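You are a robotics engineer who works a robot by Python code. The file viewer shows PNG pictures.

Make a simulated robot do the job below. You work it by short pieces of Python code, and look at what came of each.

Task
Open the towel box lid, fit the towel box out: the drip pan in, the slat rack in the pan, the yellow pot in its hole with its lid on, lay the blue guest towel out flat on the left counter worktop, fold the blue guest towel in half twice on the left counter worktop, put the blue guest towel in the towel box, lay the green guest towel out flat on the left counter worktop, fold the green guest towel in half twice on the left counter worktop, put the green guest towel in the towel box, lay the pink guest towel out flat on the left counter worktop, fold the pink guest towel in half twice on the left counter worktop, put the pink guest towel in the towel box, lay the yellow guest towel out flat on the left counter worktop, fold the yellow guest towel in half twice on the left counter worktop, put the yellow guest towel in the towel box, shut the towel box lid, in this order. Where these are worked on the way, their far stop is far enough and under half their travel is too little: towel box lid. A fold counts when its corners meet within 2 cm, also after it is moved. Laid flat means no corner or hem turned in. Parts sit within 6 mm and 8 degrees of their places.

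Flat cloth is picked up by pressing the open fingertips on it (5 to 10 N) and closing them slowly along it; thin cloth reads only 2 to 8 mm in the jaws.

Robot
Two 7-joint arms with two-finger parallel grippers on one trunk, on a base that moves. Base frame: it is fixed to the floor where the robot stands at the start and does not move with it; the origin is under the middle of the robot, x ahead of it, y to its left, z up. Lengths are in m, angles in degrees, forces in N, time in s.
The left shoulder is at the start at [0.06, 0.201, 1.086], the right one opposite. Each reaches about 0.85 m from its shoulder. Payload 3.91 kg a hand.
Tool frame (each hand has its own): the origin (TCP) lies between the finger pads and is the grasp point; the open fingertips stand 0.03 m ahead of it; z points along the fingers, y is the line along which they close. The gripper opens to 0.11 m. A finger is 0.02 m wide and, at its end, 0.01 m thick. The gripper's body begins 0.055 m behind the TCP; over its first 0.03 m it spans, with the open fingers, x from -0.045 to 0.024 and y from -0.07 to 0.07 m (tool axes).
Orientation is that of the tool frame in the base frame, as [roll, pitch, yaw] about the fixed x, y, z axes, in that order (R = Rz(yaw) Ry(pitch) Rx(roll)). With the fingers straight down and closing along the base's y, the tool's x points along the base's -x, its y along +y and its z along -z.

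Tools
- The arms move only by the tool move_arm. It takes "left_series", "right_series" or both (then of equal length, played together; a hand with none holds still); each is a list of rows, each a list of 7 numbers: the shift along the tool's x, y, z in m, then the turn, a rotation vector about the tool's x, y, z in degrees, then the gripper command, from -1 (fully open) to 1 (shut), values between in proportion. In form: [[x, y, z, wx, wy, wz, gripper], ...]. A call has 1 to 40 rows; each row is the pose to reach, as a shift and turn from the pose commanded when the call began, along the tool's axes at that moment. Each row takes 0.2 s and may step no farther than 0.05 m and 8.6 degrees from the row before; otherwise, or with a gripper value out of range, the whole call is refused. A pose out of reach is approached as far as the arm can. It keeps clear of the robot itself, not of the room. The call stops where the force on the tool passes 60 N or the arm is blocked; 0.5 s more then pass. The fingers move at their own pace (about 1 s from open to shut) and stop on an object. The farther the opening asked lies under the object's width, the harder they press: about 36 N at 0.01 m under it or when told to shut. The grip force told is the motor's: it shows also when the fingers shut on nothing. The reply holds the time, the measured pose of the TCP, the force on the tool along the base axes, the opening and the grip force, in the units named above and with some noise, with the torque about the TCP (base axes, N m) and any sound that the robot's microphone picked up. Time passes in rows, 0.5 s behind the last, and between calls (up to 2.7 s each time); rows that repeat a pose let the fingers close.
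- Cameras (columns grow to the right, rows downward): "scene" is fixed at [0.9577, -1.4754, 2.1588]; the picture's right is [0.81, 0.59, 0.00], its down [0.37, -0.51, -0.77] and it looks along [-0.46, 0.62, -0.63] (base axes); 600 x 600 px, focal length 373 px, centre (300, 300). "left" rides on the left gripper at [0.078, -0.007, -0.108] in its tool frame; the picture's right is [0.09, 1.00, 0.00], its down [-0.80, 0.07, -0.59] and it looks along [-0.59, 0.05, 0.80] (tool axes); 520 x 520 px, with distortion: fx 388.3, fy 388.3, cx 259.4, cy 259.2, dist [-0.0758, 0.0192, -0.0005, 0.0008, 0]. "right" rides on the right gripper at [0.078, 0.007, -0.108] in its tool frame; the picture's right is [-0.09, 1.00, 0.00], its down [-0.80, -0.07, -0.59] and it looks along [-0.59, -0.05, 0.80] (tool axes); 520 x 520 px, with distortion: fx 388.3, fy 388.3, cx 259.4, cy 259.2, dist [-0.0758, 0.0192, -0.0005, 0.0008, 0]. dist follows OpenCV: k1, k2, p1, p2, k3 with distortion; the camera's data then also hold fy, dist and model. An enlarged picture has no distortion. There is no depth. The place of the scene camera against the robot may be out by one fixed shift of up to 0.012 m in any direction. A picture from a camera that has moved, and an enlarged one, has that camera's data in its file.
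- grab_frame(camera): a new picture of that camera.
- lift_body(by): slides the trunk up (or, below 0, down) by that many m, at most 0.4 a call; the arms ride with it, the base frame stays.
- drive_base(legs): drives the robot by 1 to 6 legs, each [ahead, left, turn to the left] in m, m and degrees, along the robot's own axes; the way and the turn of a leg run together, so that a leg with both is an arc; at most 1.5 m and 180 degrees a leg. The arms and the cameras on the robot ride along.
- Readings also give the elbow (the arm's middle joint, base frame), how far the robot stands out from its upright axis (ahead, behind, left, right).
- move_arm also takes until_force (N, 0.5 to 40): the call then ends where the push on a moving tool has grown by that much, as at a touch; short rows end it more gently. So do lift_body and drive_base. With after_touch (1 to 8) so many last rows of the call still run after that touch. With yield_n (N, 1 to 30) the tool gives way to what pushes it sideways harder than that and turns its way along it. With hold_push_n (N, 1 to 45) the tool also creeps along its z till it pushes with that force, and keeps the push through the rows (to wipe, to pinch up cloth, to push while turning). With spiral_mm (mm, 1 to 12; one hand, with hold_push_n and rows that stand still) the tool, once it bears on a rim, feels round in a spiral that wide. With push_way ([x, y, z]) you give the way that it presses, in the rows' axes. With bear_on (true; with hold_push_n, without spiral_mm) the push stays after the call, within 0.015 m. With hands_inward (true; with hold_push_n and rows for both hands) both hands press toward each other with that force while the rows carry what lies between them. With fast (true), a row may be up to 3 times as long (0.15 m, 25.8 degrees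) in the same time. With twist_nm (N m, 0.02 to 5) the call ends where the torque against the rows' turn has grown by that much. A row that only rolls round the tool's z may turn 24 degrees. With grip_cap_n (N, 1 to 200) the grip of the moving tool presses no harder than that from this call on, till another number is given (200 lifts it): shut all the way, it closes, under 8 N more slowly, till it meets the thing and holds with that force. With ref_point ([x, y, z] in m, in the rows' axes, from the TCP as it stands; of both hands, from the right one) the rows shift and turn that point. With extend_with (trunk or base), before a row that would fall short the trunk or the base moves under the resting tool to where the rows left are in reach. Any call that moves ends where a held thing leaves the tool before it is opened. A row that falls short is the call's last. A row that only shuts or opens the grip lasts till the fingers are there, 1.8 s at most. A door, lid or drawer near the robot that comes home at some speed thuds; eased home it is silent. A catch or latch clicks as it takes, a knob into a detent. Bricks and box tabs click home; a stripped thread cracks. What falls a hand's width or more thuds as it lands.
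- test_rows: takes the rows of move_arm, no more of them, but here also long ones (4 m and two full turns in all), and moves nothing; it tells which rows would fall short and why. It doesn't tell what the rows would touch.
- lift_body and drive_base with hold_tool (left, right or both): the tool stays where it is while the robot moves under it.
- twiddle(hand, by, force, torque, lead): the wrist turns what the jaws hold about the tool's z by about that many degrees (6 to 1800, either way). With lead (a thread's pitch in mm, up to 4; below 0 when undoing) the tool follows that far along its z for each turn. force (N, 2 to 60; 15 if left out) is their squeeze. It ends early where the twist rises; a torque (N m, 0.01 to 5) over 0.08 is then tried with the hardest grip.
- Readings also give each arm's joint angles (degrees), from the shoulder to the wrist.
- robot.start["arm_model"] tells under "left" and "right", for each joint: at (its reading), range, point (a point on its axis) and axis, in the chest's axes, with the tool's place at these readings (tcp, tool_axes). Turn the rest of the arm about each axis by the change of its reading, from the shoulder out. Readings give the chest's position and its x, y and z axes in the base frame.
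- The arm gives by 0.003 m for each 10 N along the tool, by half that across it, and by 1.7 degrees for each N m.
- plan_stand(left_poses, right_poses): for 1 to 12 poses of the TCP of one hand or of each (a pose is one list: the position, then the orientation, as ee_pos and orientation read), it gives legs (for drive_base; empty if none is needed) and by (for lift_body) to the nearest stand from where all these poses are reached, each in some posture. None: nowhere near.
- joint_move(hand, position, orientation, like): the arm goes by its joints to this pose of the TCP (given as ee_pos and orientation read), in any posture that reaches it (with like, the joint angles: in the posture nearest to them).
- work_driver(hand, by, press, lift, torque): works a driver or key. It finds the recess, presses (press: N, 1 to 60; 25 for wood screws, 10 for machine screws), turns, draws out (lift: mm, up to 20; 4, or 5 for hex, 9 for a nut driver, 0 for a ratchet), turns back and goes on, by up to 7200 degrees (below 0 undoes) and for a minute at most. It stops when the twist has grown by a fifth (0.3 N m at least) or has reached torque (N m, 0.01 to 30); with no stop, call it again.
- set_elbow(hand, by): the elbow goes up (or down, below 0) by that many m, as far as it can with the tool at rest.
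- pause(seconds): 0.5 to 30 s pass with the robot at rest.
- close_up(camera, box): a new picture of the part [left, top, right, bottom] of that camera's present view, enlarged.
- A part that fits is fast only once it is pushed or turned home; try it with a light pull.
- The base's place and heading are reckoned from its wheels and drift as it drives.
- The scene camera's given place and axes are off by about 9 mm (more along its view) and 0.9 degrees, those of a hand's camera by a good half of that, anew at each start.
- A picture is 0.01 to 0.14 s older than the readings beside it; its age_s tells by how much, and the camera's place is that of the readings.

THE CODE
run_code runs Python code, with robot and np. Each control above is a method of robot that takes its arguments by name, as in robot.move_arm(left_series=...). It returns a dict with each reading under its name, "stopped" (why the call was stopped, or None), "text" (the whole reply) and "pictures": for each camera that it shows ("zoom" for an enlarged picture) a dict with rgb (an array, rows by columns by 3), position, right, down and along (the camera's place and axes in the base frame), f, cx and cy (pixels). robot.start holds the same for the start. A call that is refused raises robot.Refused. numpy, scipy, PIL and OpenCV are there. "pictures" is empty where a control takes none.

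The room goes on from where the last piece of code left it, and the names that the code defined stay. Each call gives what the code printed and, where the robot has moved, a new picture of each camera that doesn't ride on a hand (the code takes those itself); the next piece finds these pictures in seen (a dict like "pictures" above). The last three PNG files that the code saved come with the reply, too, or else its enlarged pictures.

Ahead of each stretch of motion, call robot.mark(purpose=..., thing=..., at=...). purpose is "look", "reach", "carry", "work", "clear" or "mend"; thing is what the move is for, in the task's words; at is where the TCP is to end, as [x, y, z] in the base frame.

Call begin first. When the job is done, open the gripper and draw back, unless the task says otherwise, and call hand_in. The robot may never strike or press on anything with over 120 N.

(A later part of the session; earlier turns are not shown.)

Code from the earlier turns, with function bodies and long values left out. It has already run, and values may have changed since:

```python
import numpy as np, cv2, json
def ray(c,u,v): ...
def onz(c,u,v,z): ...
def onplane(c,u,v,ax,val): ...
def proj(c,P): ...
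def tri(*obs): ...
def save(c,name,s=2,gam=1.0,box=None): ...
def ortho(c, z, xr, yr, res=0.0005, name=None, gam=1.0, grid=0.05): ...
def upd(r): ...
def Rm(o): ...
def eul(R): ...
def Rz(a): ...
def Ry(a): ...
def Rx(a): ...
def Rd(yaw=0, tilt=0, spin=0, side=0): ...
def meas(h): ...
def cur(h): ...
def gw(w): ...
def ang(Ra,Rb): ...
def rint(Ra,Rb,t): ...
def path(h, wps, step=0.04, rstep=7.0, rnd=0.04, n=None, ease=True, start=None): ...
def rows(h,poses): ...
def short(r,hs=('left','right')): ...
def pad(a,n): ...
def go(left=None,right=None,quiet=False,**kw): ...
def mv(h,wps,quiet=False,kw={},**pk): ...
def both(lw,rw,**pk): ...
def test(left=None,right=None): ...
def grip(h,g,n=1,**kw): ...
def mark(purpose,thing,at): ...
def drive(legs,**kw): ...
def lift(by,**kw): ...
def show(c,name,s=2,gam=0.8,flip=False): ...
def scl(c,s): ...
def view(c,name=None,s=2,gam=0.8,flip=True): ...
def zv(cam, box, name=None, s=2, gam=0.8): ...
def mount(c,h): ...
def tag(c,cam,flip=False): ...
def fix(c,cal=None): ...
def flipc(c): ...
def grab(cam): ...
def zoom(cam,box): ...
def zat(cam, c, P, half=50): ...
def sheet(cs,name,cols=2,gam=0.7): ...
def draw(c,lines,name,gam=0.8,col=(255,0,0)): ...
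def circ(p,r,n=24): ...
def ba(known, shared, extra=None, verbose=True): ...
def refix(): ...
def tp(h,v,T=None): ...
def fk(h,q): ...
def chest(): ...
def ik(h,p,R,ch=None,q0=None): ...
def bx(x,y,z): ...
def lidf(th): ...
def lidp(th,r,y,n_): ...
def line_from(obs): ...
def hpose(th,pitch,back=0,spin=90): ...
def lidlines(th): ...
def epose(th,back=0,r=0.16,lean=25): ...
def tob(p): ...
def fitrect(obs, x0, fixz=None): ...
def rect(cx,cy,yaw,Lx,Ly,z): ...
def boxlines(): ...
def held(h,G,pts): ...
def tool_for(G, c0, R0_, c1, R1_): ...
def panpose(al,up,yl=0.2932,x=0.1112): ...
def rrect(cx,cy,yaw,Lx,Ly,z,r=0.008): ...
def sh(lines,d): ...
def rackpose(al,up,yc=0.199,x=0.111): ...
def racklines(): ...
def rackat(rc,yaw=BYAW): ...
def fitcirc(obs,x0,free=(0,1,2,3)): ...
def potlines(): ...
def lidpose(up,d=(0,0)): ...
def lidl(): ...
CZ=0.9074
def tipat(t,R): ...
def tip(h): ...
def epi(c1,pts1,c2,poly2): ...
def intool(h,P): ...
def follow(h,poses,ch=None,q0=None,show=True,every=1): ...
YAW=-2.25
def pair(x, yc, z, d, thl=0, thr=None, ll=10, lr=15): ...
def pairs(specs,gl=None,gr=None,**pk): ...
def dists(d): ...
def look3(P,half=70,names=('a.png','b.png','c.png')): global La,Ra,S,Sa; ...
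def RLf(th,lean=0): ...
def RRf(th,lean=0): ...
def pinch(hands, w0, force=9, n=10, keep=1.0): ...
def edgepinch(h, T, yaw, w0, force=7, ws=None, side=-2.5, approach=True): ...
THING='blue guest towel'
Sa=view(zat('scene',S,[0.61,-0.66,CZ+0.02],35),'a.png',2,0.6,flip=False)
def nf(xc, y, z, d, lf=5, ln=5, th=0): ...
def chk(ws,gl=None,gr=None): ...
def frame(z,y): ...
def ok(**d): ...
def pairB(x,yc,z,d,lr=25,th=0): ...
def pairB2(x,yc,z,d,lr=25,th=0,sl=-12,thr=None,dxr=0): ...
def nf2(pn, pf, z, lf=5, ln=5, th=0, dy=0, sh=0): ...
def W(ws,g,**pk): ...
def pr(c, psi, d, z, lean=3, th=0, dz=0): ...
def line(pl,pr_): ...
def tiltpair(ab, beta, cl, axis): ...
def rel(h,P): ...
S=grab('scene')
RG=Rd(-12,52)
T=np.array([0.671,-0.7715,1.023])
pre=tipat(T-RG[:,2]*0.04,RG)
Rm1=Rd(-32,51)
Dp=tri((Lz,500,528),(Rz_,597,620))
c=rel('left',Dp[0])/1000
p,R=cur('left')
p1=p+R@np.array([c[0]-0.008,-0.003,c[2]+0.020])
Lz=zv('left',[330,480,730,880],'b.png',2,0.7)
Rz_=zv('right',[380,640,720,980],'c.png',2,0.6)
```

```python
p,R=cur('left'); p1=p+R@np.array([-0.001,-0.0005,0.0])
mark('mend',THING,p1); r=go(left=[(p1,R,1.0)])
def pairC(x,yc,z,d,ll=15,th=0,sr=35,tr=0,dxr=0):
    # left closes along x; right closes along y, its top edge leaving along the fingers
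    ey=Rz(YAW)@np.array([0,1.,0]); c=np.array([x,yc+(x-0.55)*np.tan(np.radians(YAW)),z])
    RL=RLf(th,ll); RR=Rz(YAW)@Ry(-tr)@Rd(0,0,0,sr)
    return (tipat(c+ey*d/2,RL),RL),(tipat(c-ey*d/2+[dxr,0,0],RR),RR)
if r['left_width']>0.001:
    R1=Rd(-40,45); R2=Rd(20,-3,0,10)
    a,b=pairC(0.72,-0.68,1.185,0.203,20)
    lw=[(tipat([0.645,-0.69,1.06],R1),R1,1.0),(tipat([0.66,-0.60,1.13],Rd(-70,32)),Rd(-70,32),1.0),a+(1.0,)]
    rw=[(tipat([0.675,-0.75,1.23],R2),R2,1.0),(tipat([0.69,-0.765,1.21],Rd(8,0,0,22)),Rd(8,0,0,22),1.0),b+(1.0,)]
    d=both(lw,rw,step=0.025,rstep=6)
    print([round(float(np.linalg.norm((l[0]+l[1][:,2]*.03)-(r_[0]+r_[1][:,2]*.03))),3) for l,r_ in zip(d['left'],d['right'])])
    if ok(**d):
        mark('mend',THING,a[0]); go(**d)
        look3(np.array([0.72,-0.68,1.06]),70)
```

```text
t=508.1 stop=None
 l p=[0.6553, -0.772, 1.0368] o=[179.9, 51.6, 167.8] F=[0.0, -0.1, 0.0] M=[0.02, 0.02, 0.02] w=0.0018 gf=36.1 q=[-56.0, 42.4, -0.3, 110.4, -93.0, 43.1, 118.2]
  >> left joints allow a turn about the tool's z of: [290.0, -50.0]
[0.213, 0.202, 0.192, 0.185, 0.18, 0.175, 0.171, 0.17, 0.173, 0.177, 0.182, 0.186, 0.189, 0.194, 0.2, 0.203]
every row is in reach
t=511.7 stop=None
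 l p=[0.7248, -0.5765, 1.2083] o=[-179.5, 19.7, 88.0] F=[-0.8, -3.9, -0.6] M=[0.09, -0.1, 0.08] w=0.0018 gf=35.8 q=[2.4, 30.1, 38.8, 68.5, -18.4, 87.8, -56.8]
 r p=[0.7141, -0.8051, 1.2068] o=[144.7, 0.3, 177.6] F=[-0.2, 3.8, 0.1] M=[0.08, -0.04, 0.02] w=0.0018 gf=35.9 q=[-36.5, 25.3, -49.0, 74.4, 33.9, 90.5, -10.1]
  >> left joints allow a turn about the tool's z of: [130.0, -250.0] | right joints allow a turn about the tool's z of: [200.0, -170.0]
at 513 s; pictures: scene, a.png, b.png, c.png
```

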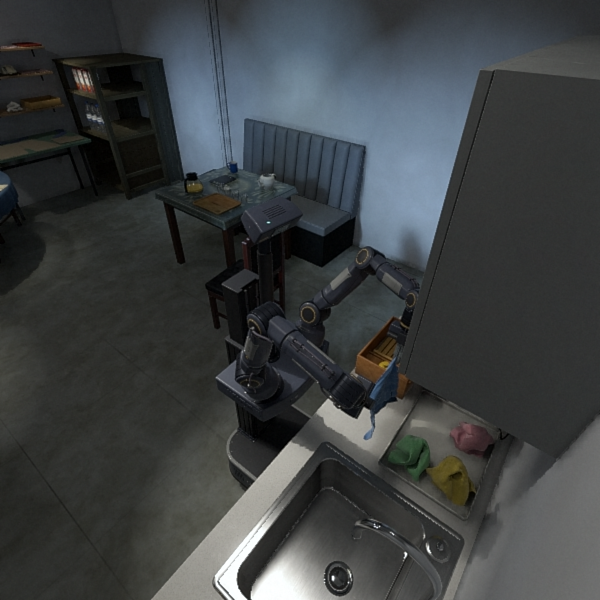

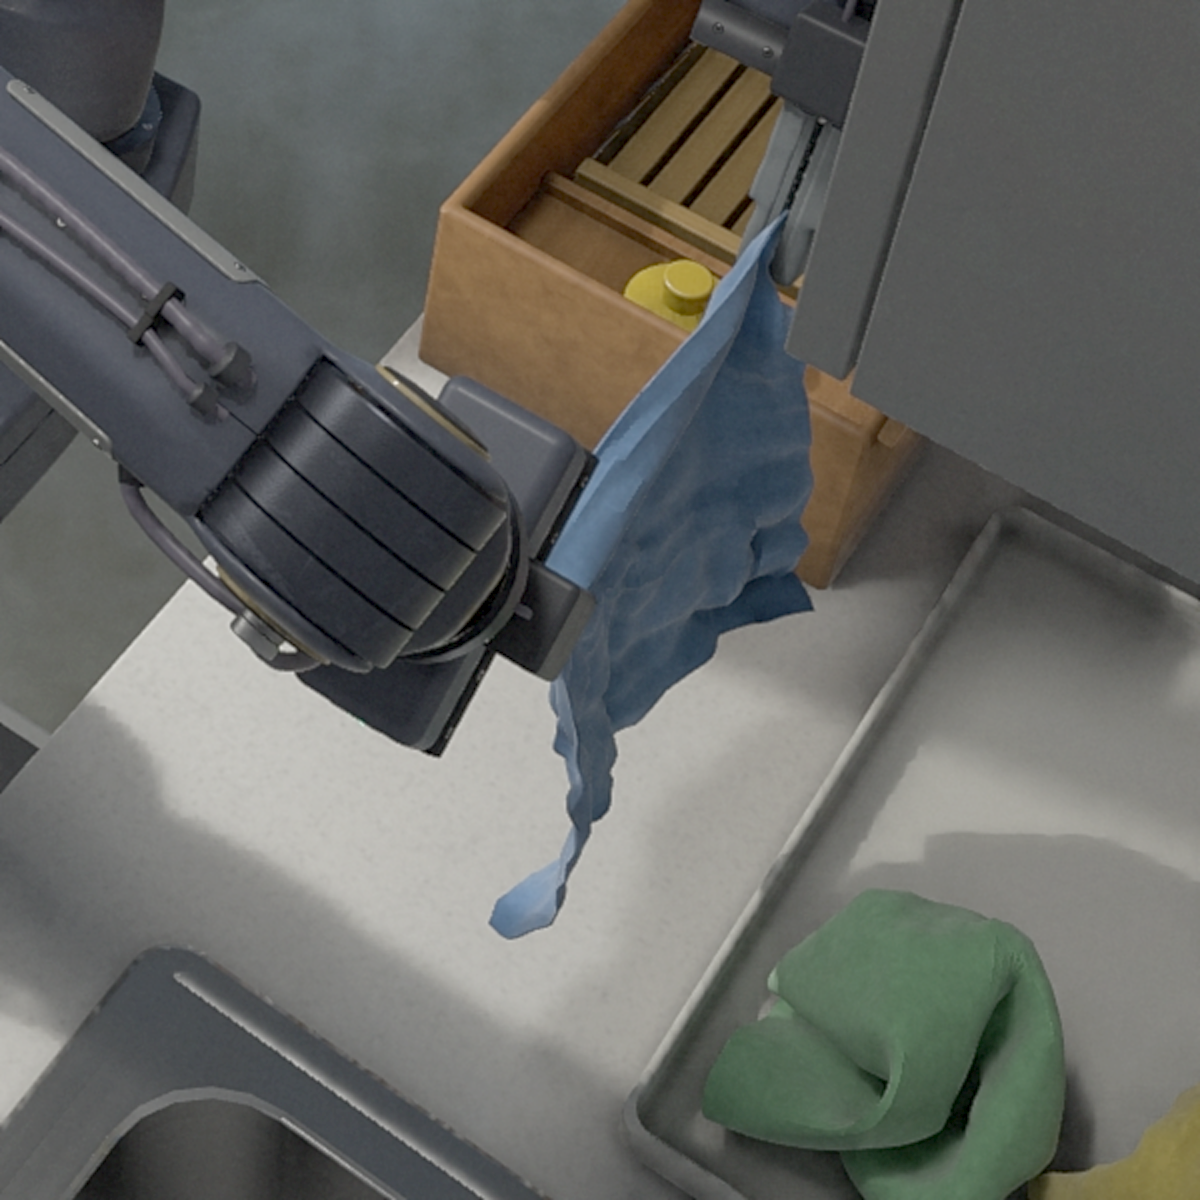

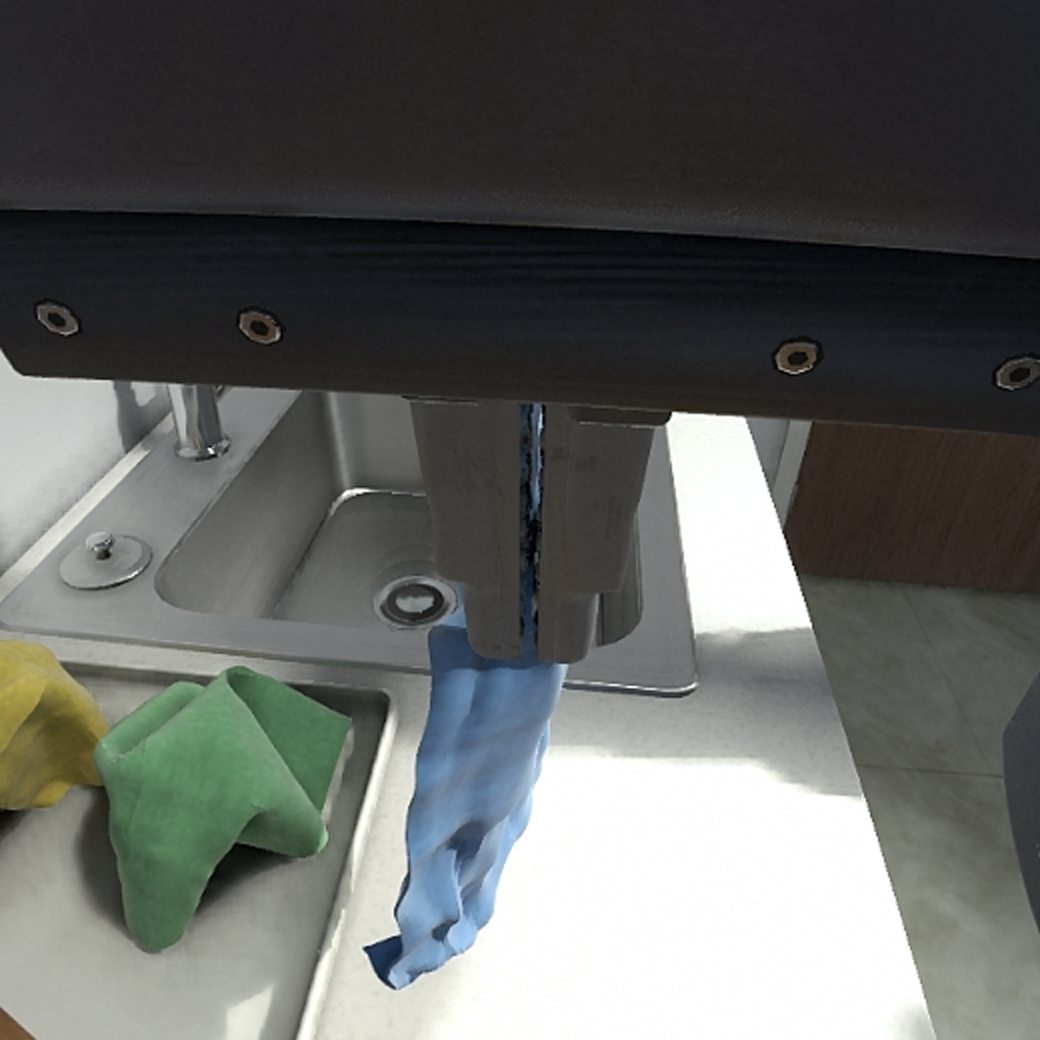

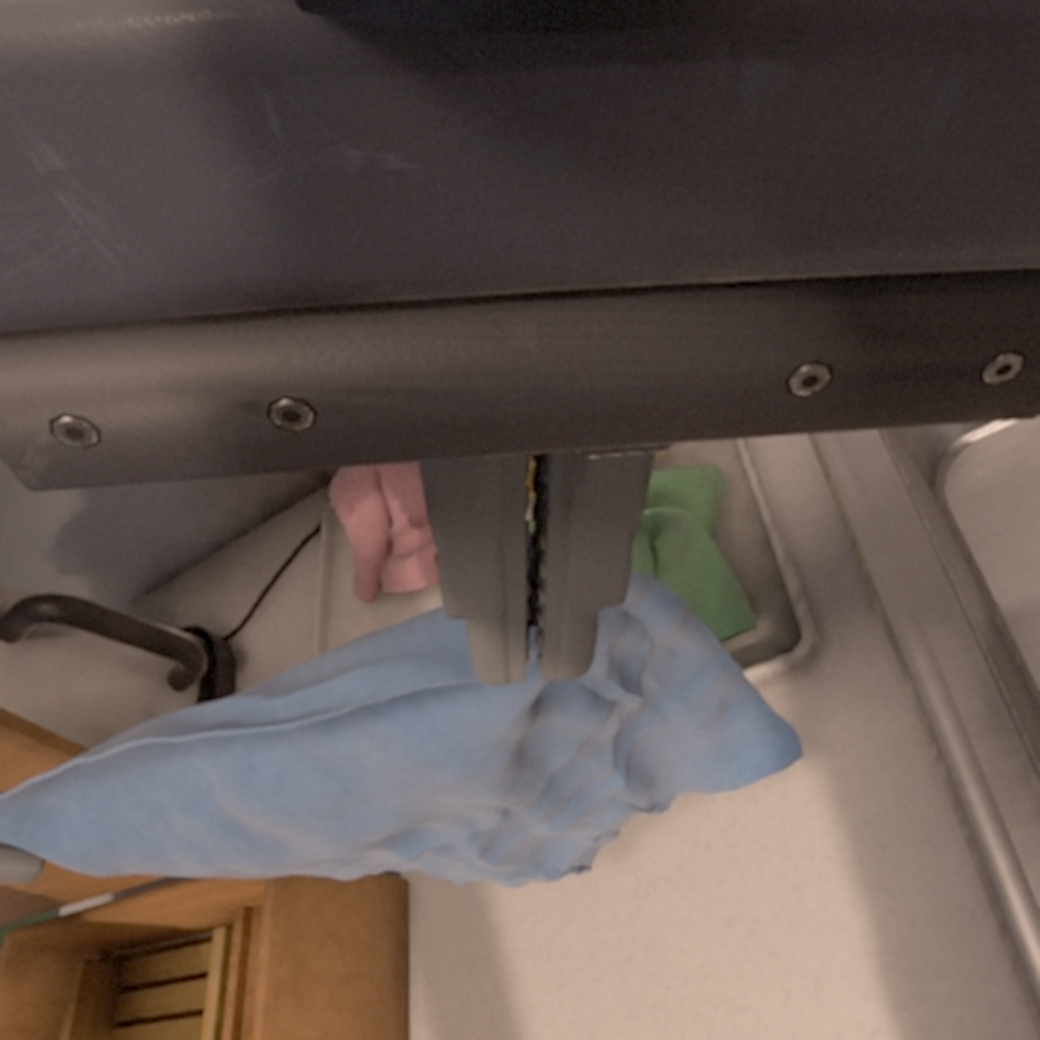

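```python
ws=[pairC(0.785,-0.683,1.17,0.197,8,20,32,5),pairC(0.785,-0.683,1.138,0.197,8,20,32,5),pairC(0.74,-0.683,1.118,0.197,8,20,32,5),pairC(0.70,-0.683,1.082,0.197,8,20,32,3),
    pairC(0.62,-0.683,0.995,0.197,8,22,32,0),pairC(0.563,-0.683,0.930,0.197,8,24,32,0,-0.004)]
d=W(ws,1.0,step=0.024,rnd=0.02)
if ok(**d):
    mark('mend',THING,ws[-1][0][0]); go(**d)
    look3(np.array([0.66,-0.68,0.92]),60)
```

```text
every row is in reach
t=519.8 stop=None
 l p=[0.5538, -0.5796, 0.9541] o=[156.3, 7.2, 84.5] F=[-0.8, -0.1, 0.0] M=[0.01, -0.05, 0.04] w=0.0018 gf=36.4 q=[-15.7, 23.2, 20.5, 141.5, -86.7, 29.6, 19.9]
 r p=[0.5546, -0.7979, 0.9524] o=[147.8, 0.2, 177.7] F=[0.2, 0.2, -0.2] M=[-0.06, -0.01, 0.05] w=0.0018 gf=36.0 q=[-31.2, 24.0, -47.1, 130.0, 43.7, 44.9, -48.2]
  >> left joints allow a turn about the tool's z of: [190.0, -150.0] | right joints allow a turn about the tool's z of: [250.0, -230.0]
at 520 s; pictures: scene, a.png, b.png, c.png
```

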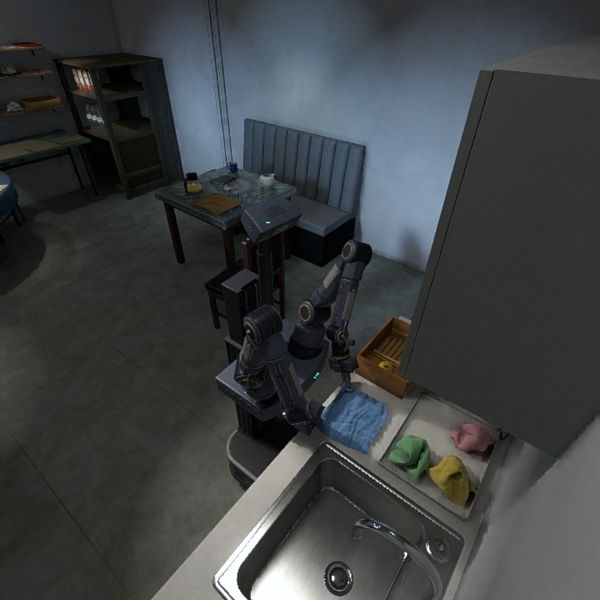

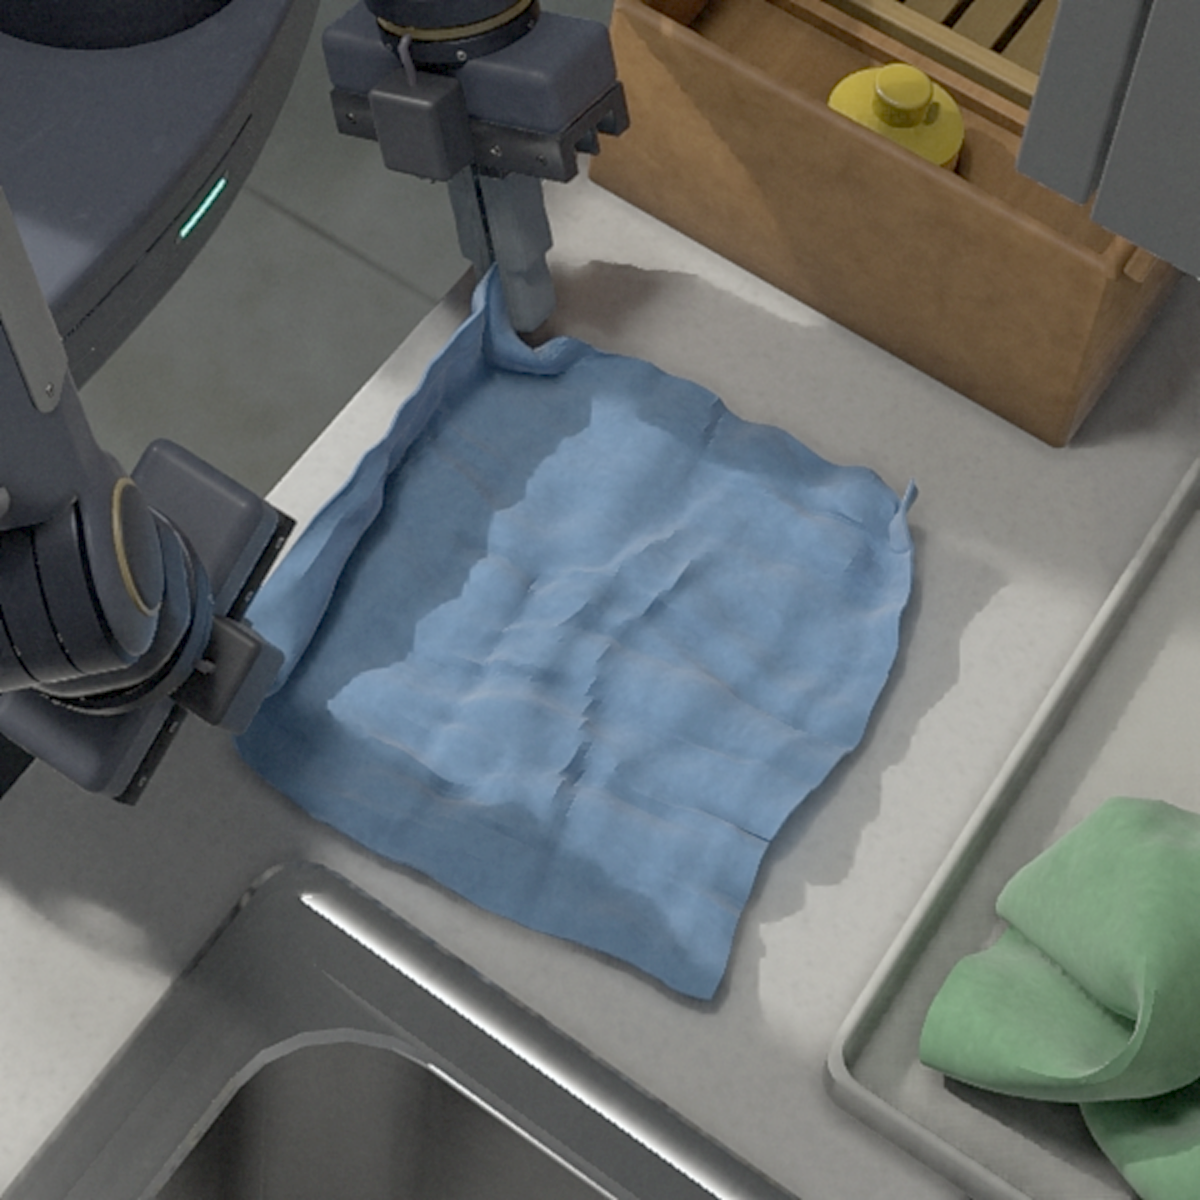

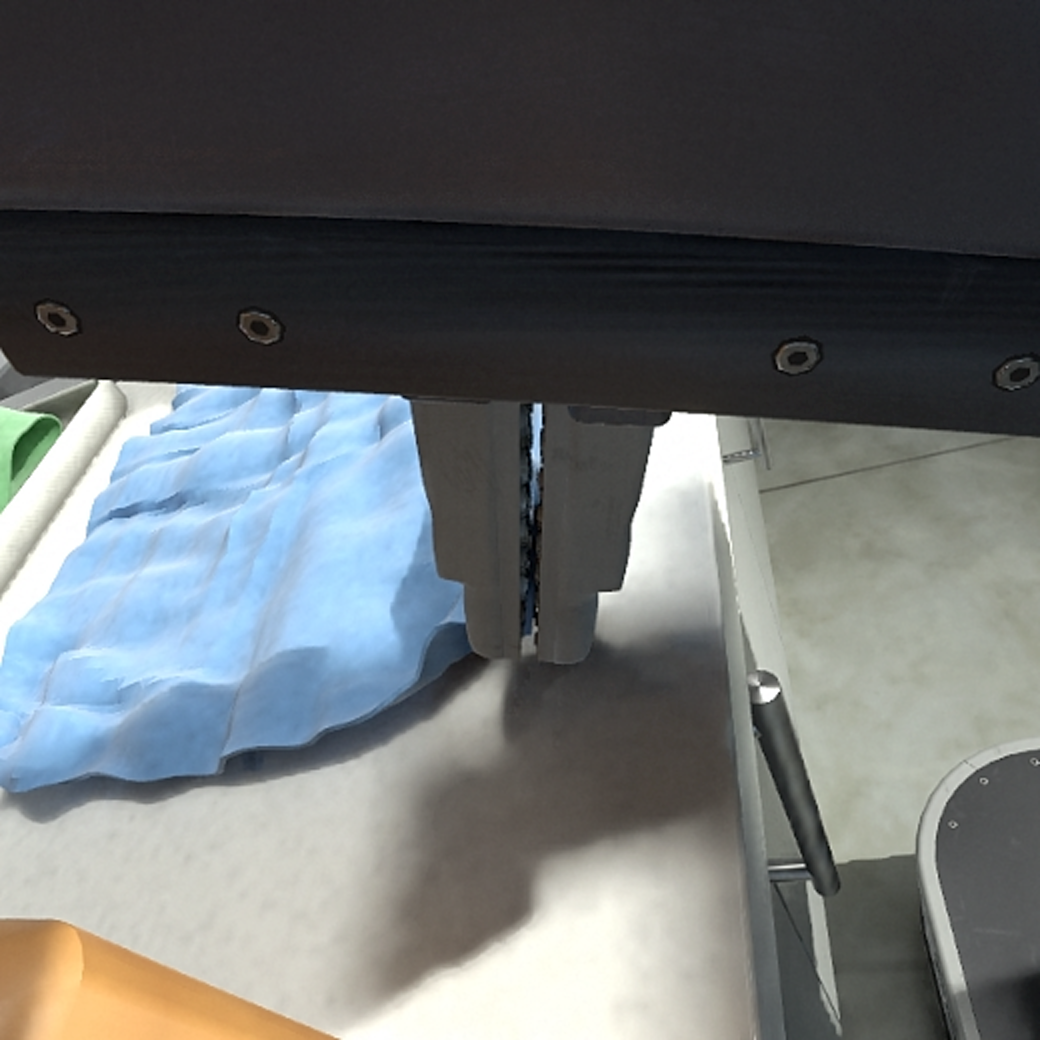

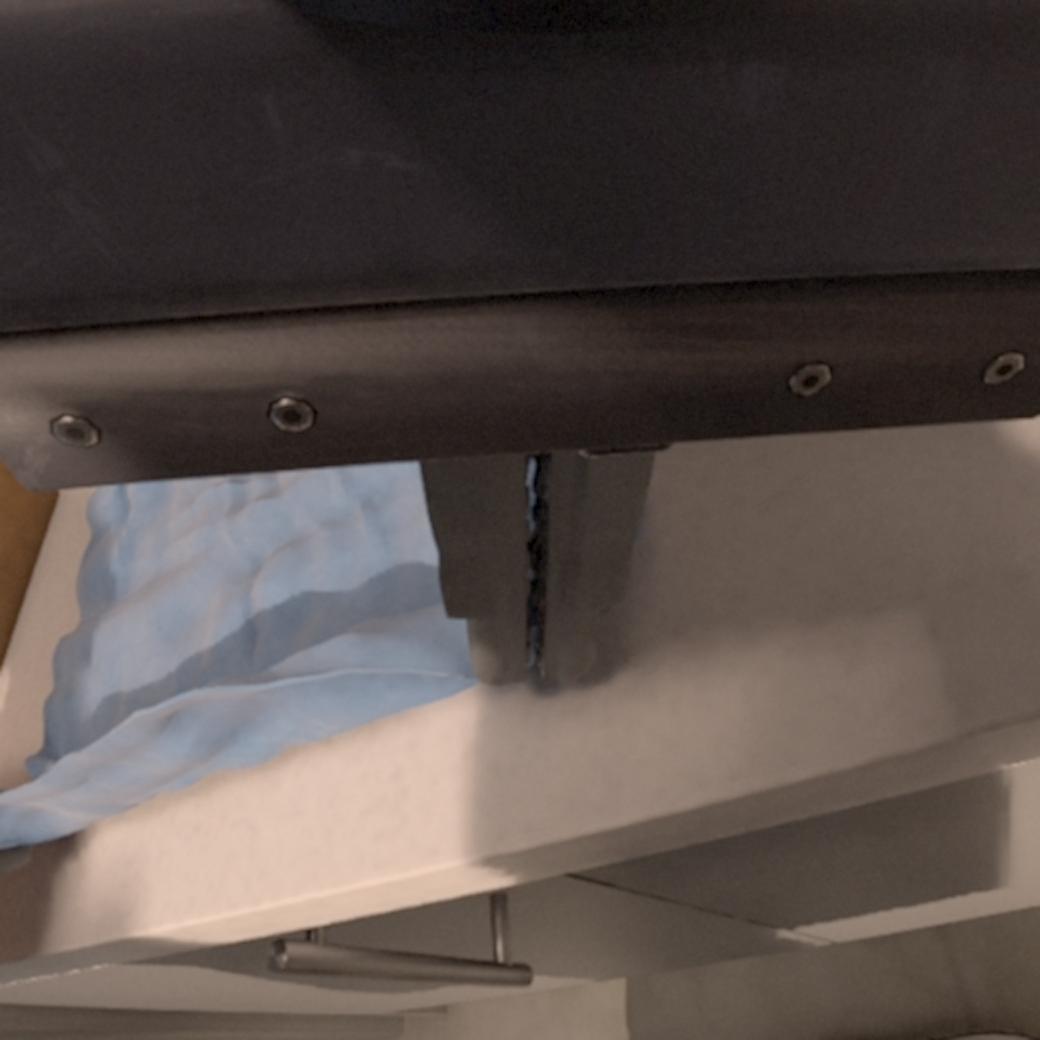

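```python
a,b=pairC(0.541,-0.683,0.929,0.199,6,16,32,0,0.002)
d=W([(a,b)],1.0,step=0.015)
if ok(**d):
    mark('mend',THING,a[0]); go(**d)
    go(left=[a+(gw(0.02),)],right=[b+(gw(0.02),)],quiet=True)
    RL2=RLf(0,6); RR2=Rd(0,5,0,15)
    d=both([(tipat(tip('left')+[-0.012,0.004,0.012],RLf(10,6)),RLf(10,6),gw(0.022)),(tipat([0.535,-0.585,0.975],RL2),RL2,gw(0.03))],
           [(tipat(tip('right')+[-0.004,-0.016,0.012],b[1]),b[1],gw(0.022)),(tipat([0.54,-0.79,0.975],RR2),RR2,gw(0.03))],step=0.025,rnd=0.01)
    mark('clear',THING,d['left'][-1][0]); go(**d)
    look3(np.array([0.66,-0.68,0.92]),60)
```

```text
every row is in reach
t=520.9 stop=None
 l p=[0.5357, -0.5786, 0.954] o=[164.2, 5.5, 85.9] F=[-0.3, 0.0, -0.1] M=[0.0, -0.04, 0.02] w=0.0018 gf=35.9 q=[-13.3, 22.9, 24.5, 139.2, -66.2, 32.5, 2.5]
 r p=[0.5388, -0.7983, 0.9508] o=[147.8, 0.2, 177.7] F=[0.2, 0.4, -0.1] M=[-0.06, 0.0, 0.05] w=0.0018 gf=36.4 q=[-31.3, 22.1, -47.5, 133.0, 43.0, 43.3, -49.1]
  >> left joints allow a turn about the tool's z of: [180.0, -280.0] | right joints allow a turn about the tool's z of: [250.0, -140.0]
t=523.7 stop=None
 l p=[0.5344, -0.5812, 1.0014] o=[-179.9, 5.6, 87.4] F=[-0.6, -0.1, 0.2] M=[0.02, -0.07, 0.03] w=0.0288 gf=0.1 q=[-0.7, 20.7, 36.7, 126.4, -31.3, 50.4, -30.9]
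 r p=[0.5368, -0.7978, 1.0003] o=[165.0, 5.2, 179.6] F=[0.0, 0.1, -0.4] M=[-0.01, 0.02, 0.0] w=0.0284 gf=0.0 q=[-71.0, 9.6, -67.5, 133.4, 5.9, 38.7, -3.4]
  >> left joints allow a turn about the tool's z of: [180.0, -220.0] | right joints allow a turn about the tool's z of: [240.0, -180.0]
at 524 s; pictures: scene, a.png, b.png, c.png
```

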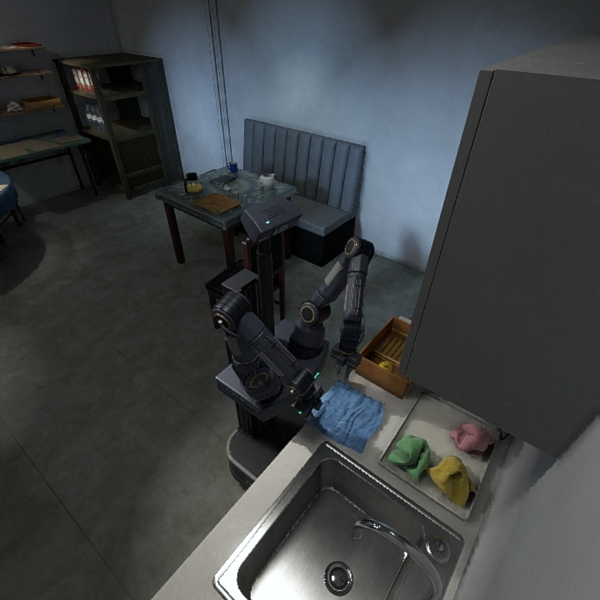

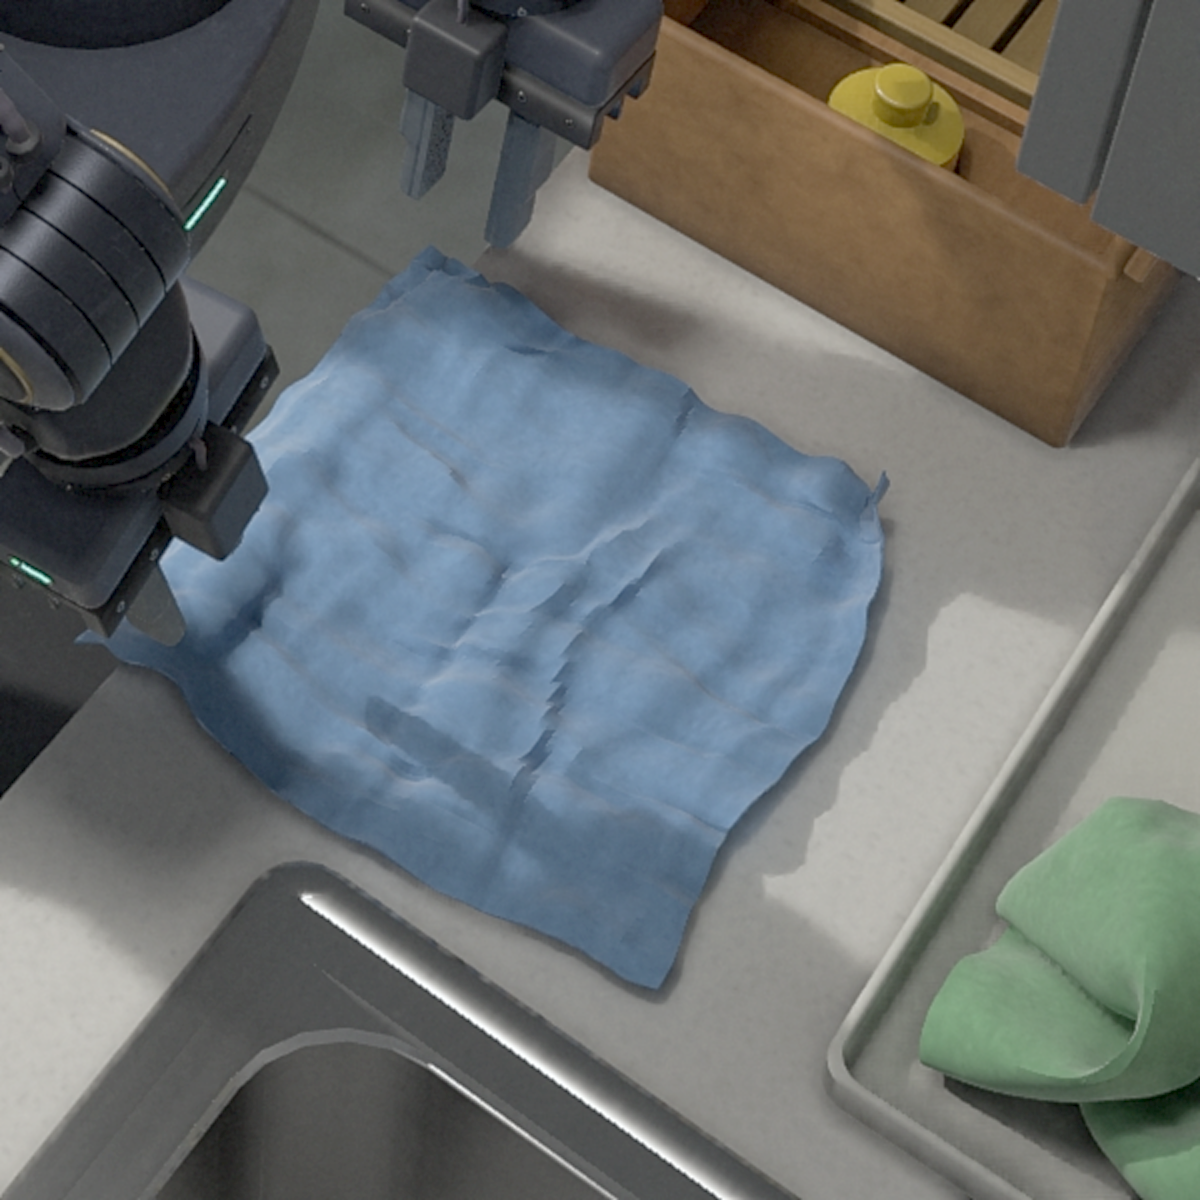

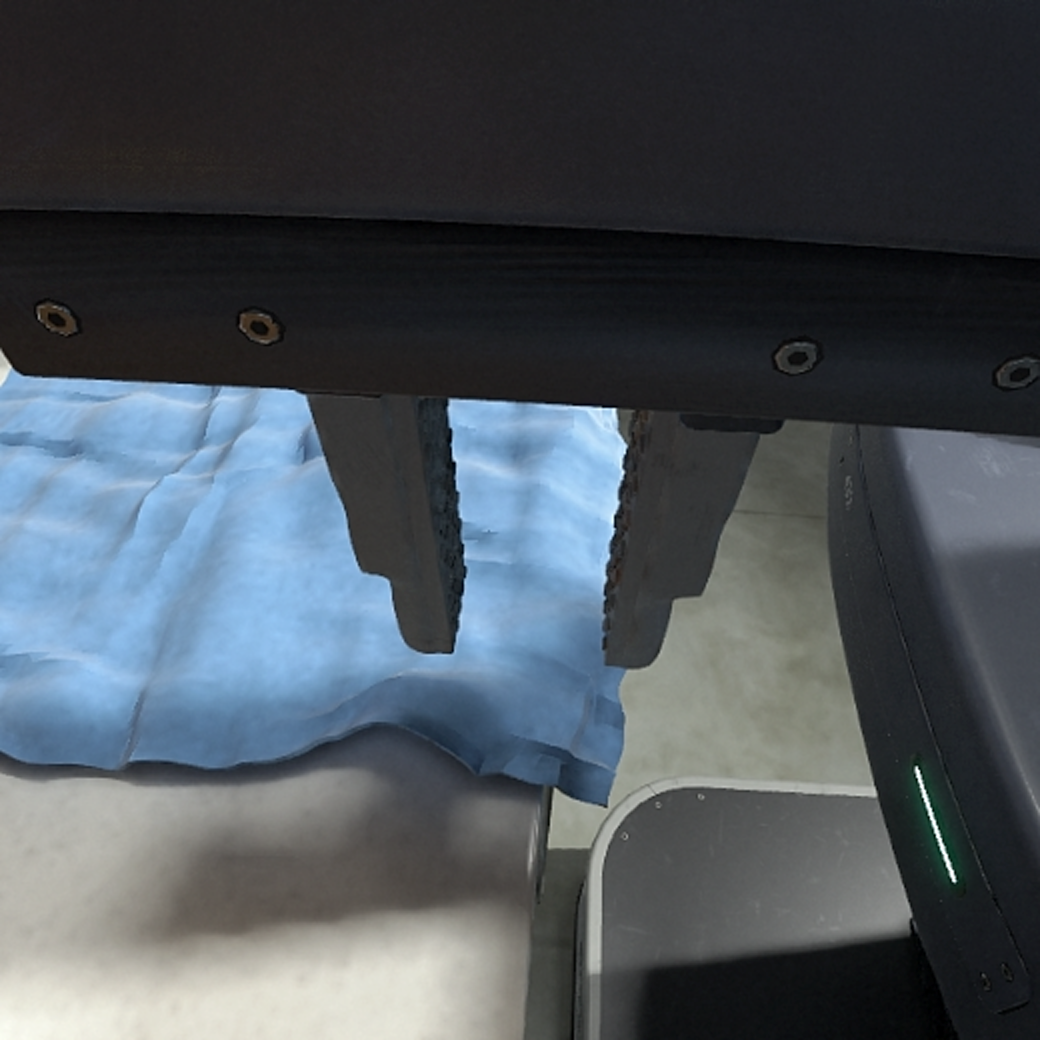

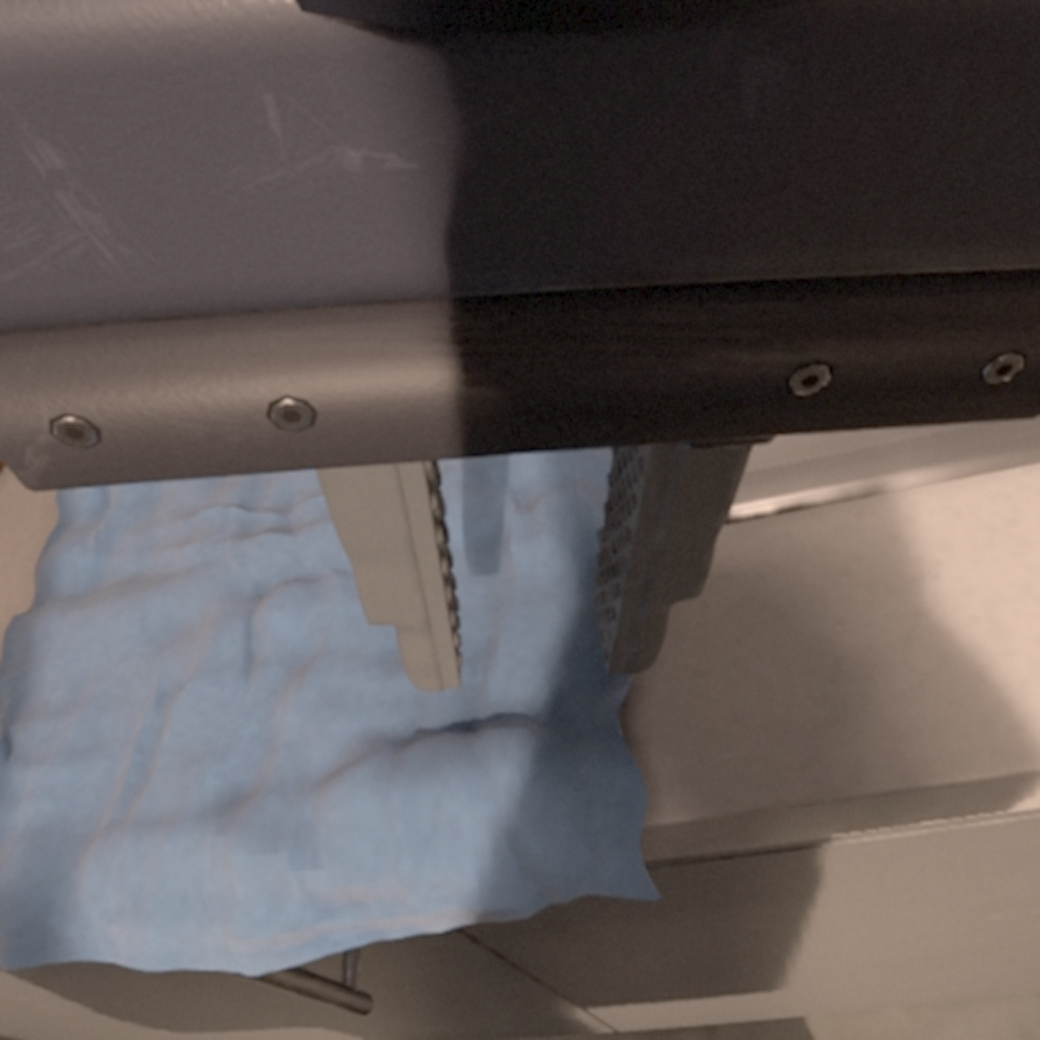

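```python
Sz=view(zat('scene',S,np.array([0.725,-0.575,0.915]),12),'a.png',2,0.55,flip=False)
ortho(Sa,CZ+0.004,(0.49,0.82),(-0.85,-0.52),0.0003,'b.png',0.6)
Rz_=zv('right',[0,440,200,640],'c.png',2,0.6)
```

```text
at 524 s; pictures: a.png, b.png, c.png
```

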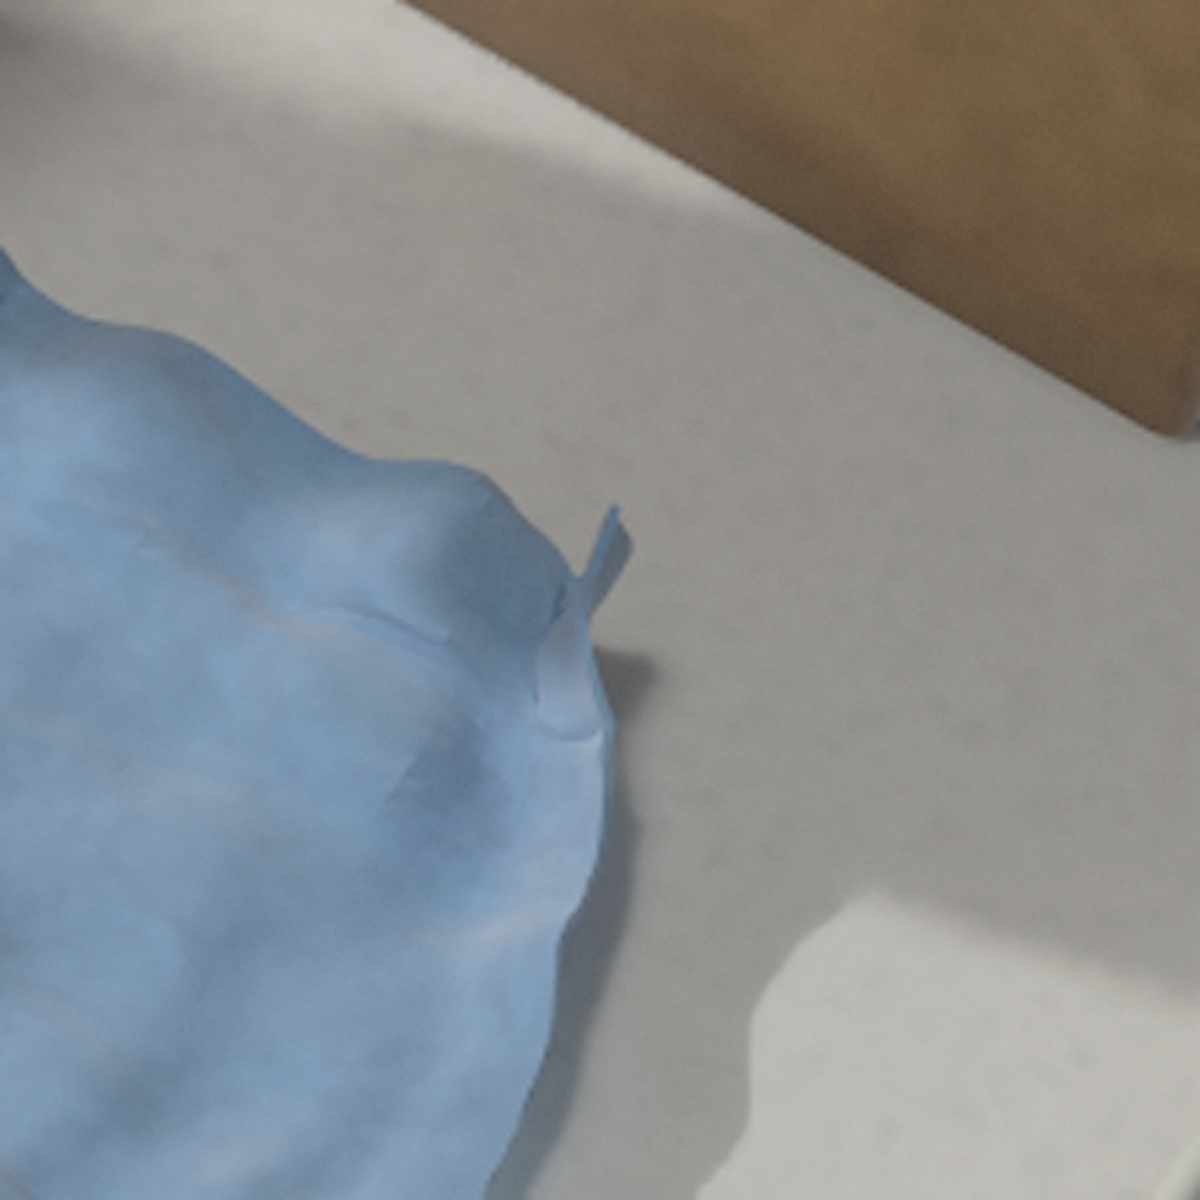

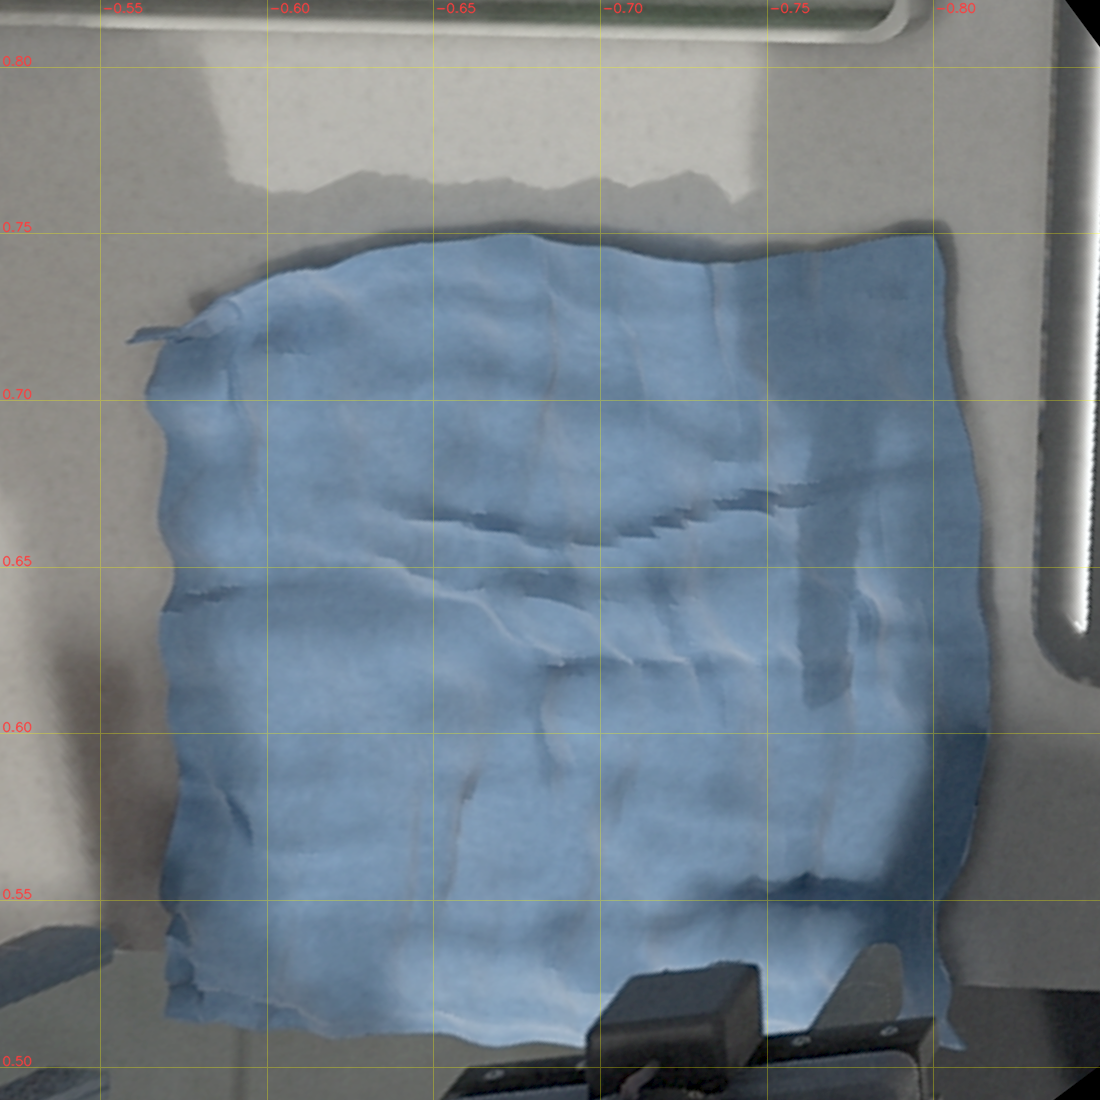

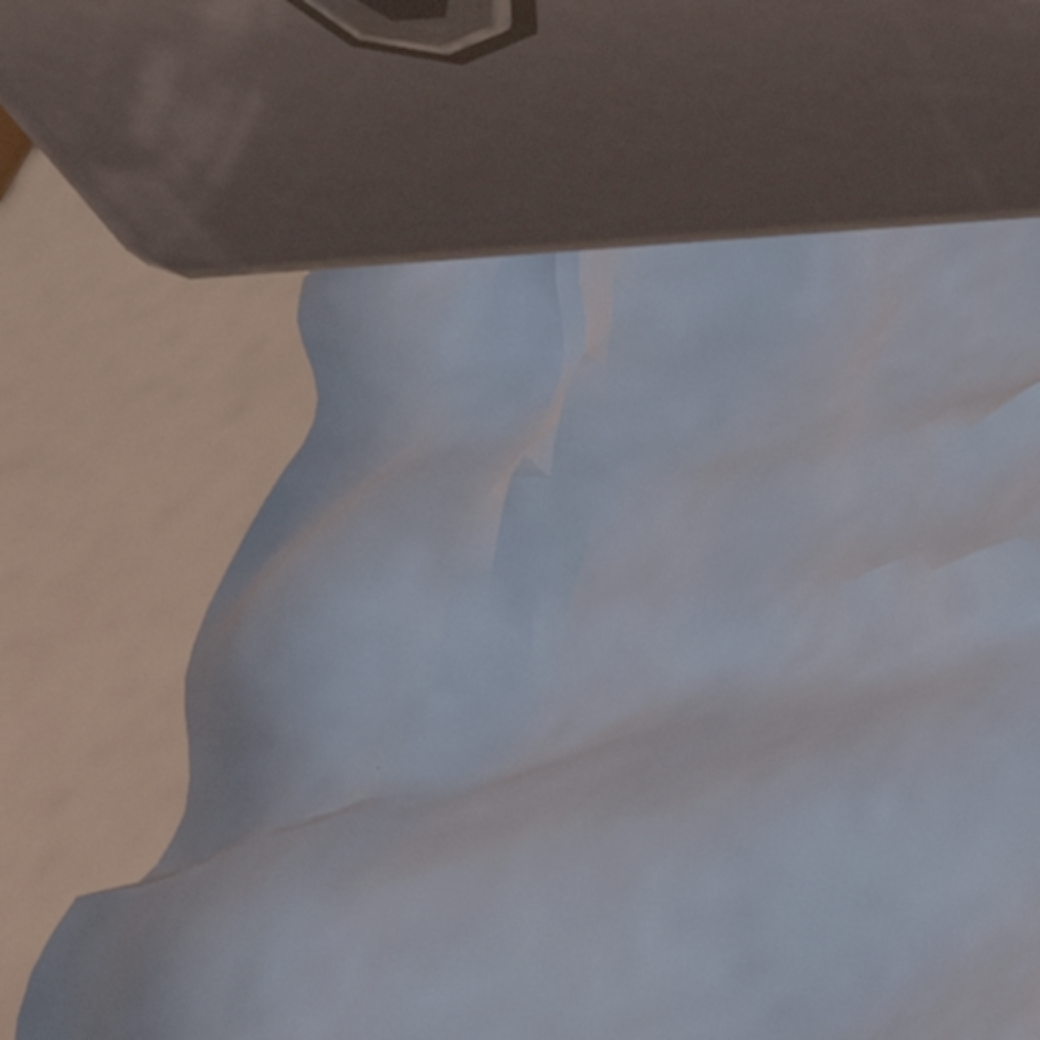

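```python
PN=np.array([0.543,-0.688])
RN=Rd(0,3); RS=Rx(18)@Rd(-180,0); Rmid=Rd(-135,3)
lw=[(tipat([0.62,-0.60,0.985],Rmid),Rmid,0.8),(tipat([0.695,-0.602,0.94],RS),RS,1.0),(tipat([0.70,-0.598,CZ+0.009],RS),RS,1.0)]
rw=[(tipat([0.541,-0.74,0.97],Rd(0,4,0,6)),Rd(0,4,0,6),gw(0.03)),(tipat([*PN,0.945],RN),RN,gw(0.03)),(tipat([*PN,0.94],RN),RN,gw(0.03))]
d=both(lw,rw,step=0.03,rstep=7.5,rnd=0.02)
if ok(**d):
    mark('mend',THING,d['left'][-1][0]); go(**d)
    look3(np.array([0.66,-0.68,0.92]),60)
```

```text
every row is in reach
t=527.3 stop=None
 l p=[0.6992, -0.6067, 0.9426] o=[-161.4, 0.0, -0.3] F=[-0.1, 0.0, 5.6] M=[0.07, -0.06, 0.0] w=0.0000 gf=27.6 q=[-7.4, 57.2, 34.1, 88.1, -59.5, 81.9, -112.3]
 r p=[0.5411, -0.6877, 0.9663] o=[179.9, 3.2, 179.9] F=[0.2, 0.4, -0.1] M=[-0.06, 0.03, -0.03] w=0.0284 gf=0.0 q=[-78.4, 37.6, -51.4, 125.8, 16.2, 37.9, 15.5]
  >> left joints allow a turn about the tool's z of: [60.0, -330.0] | right joints allow a turn about the tool's z of: [70.0, -260.0]
at 527 s; pictures: scene, a.png, b.png, c.png
```

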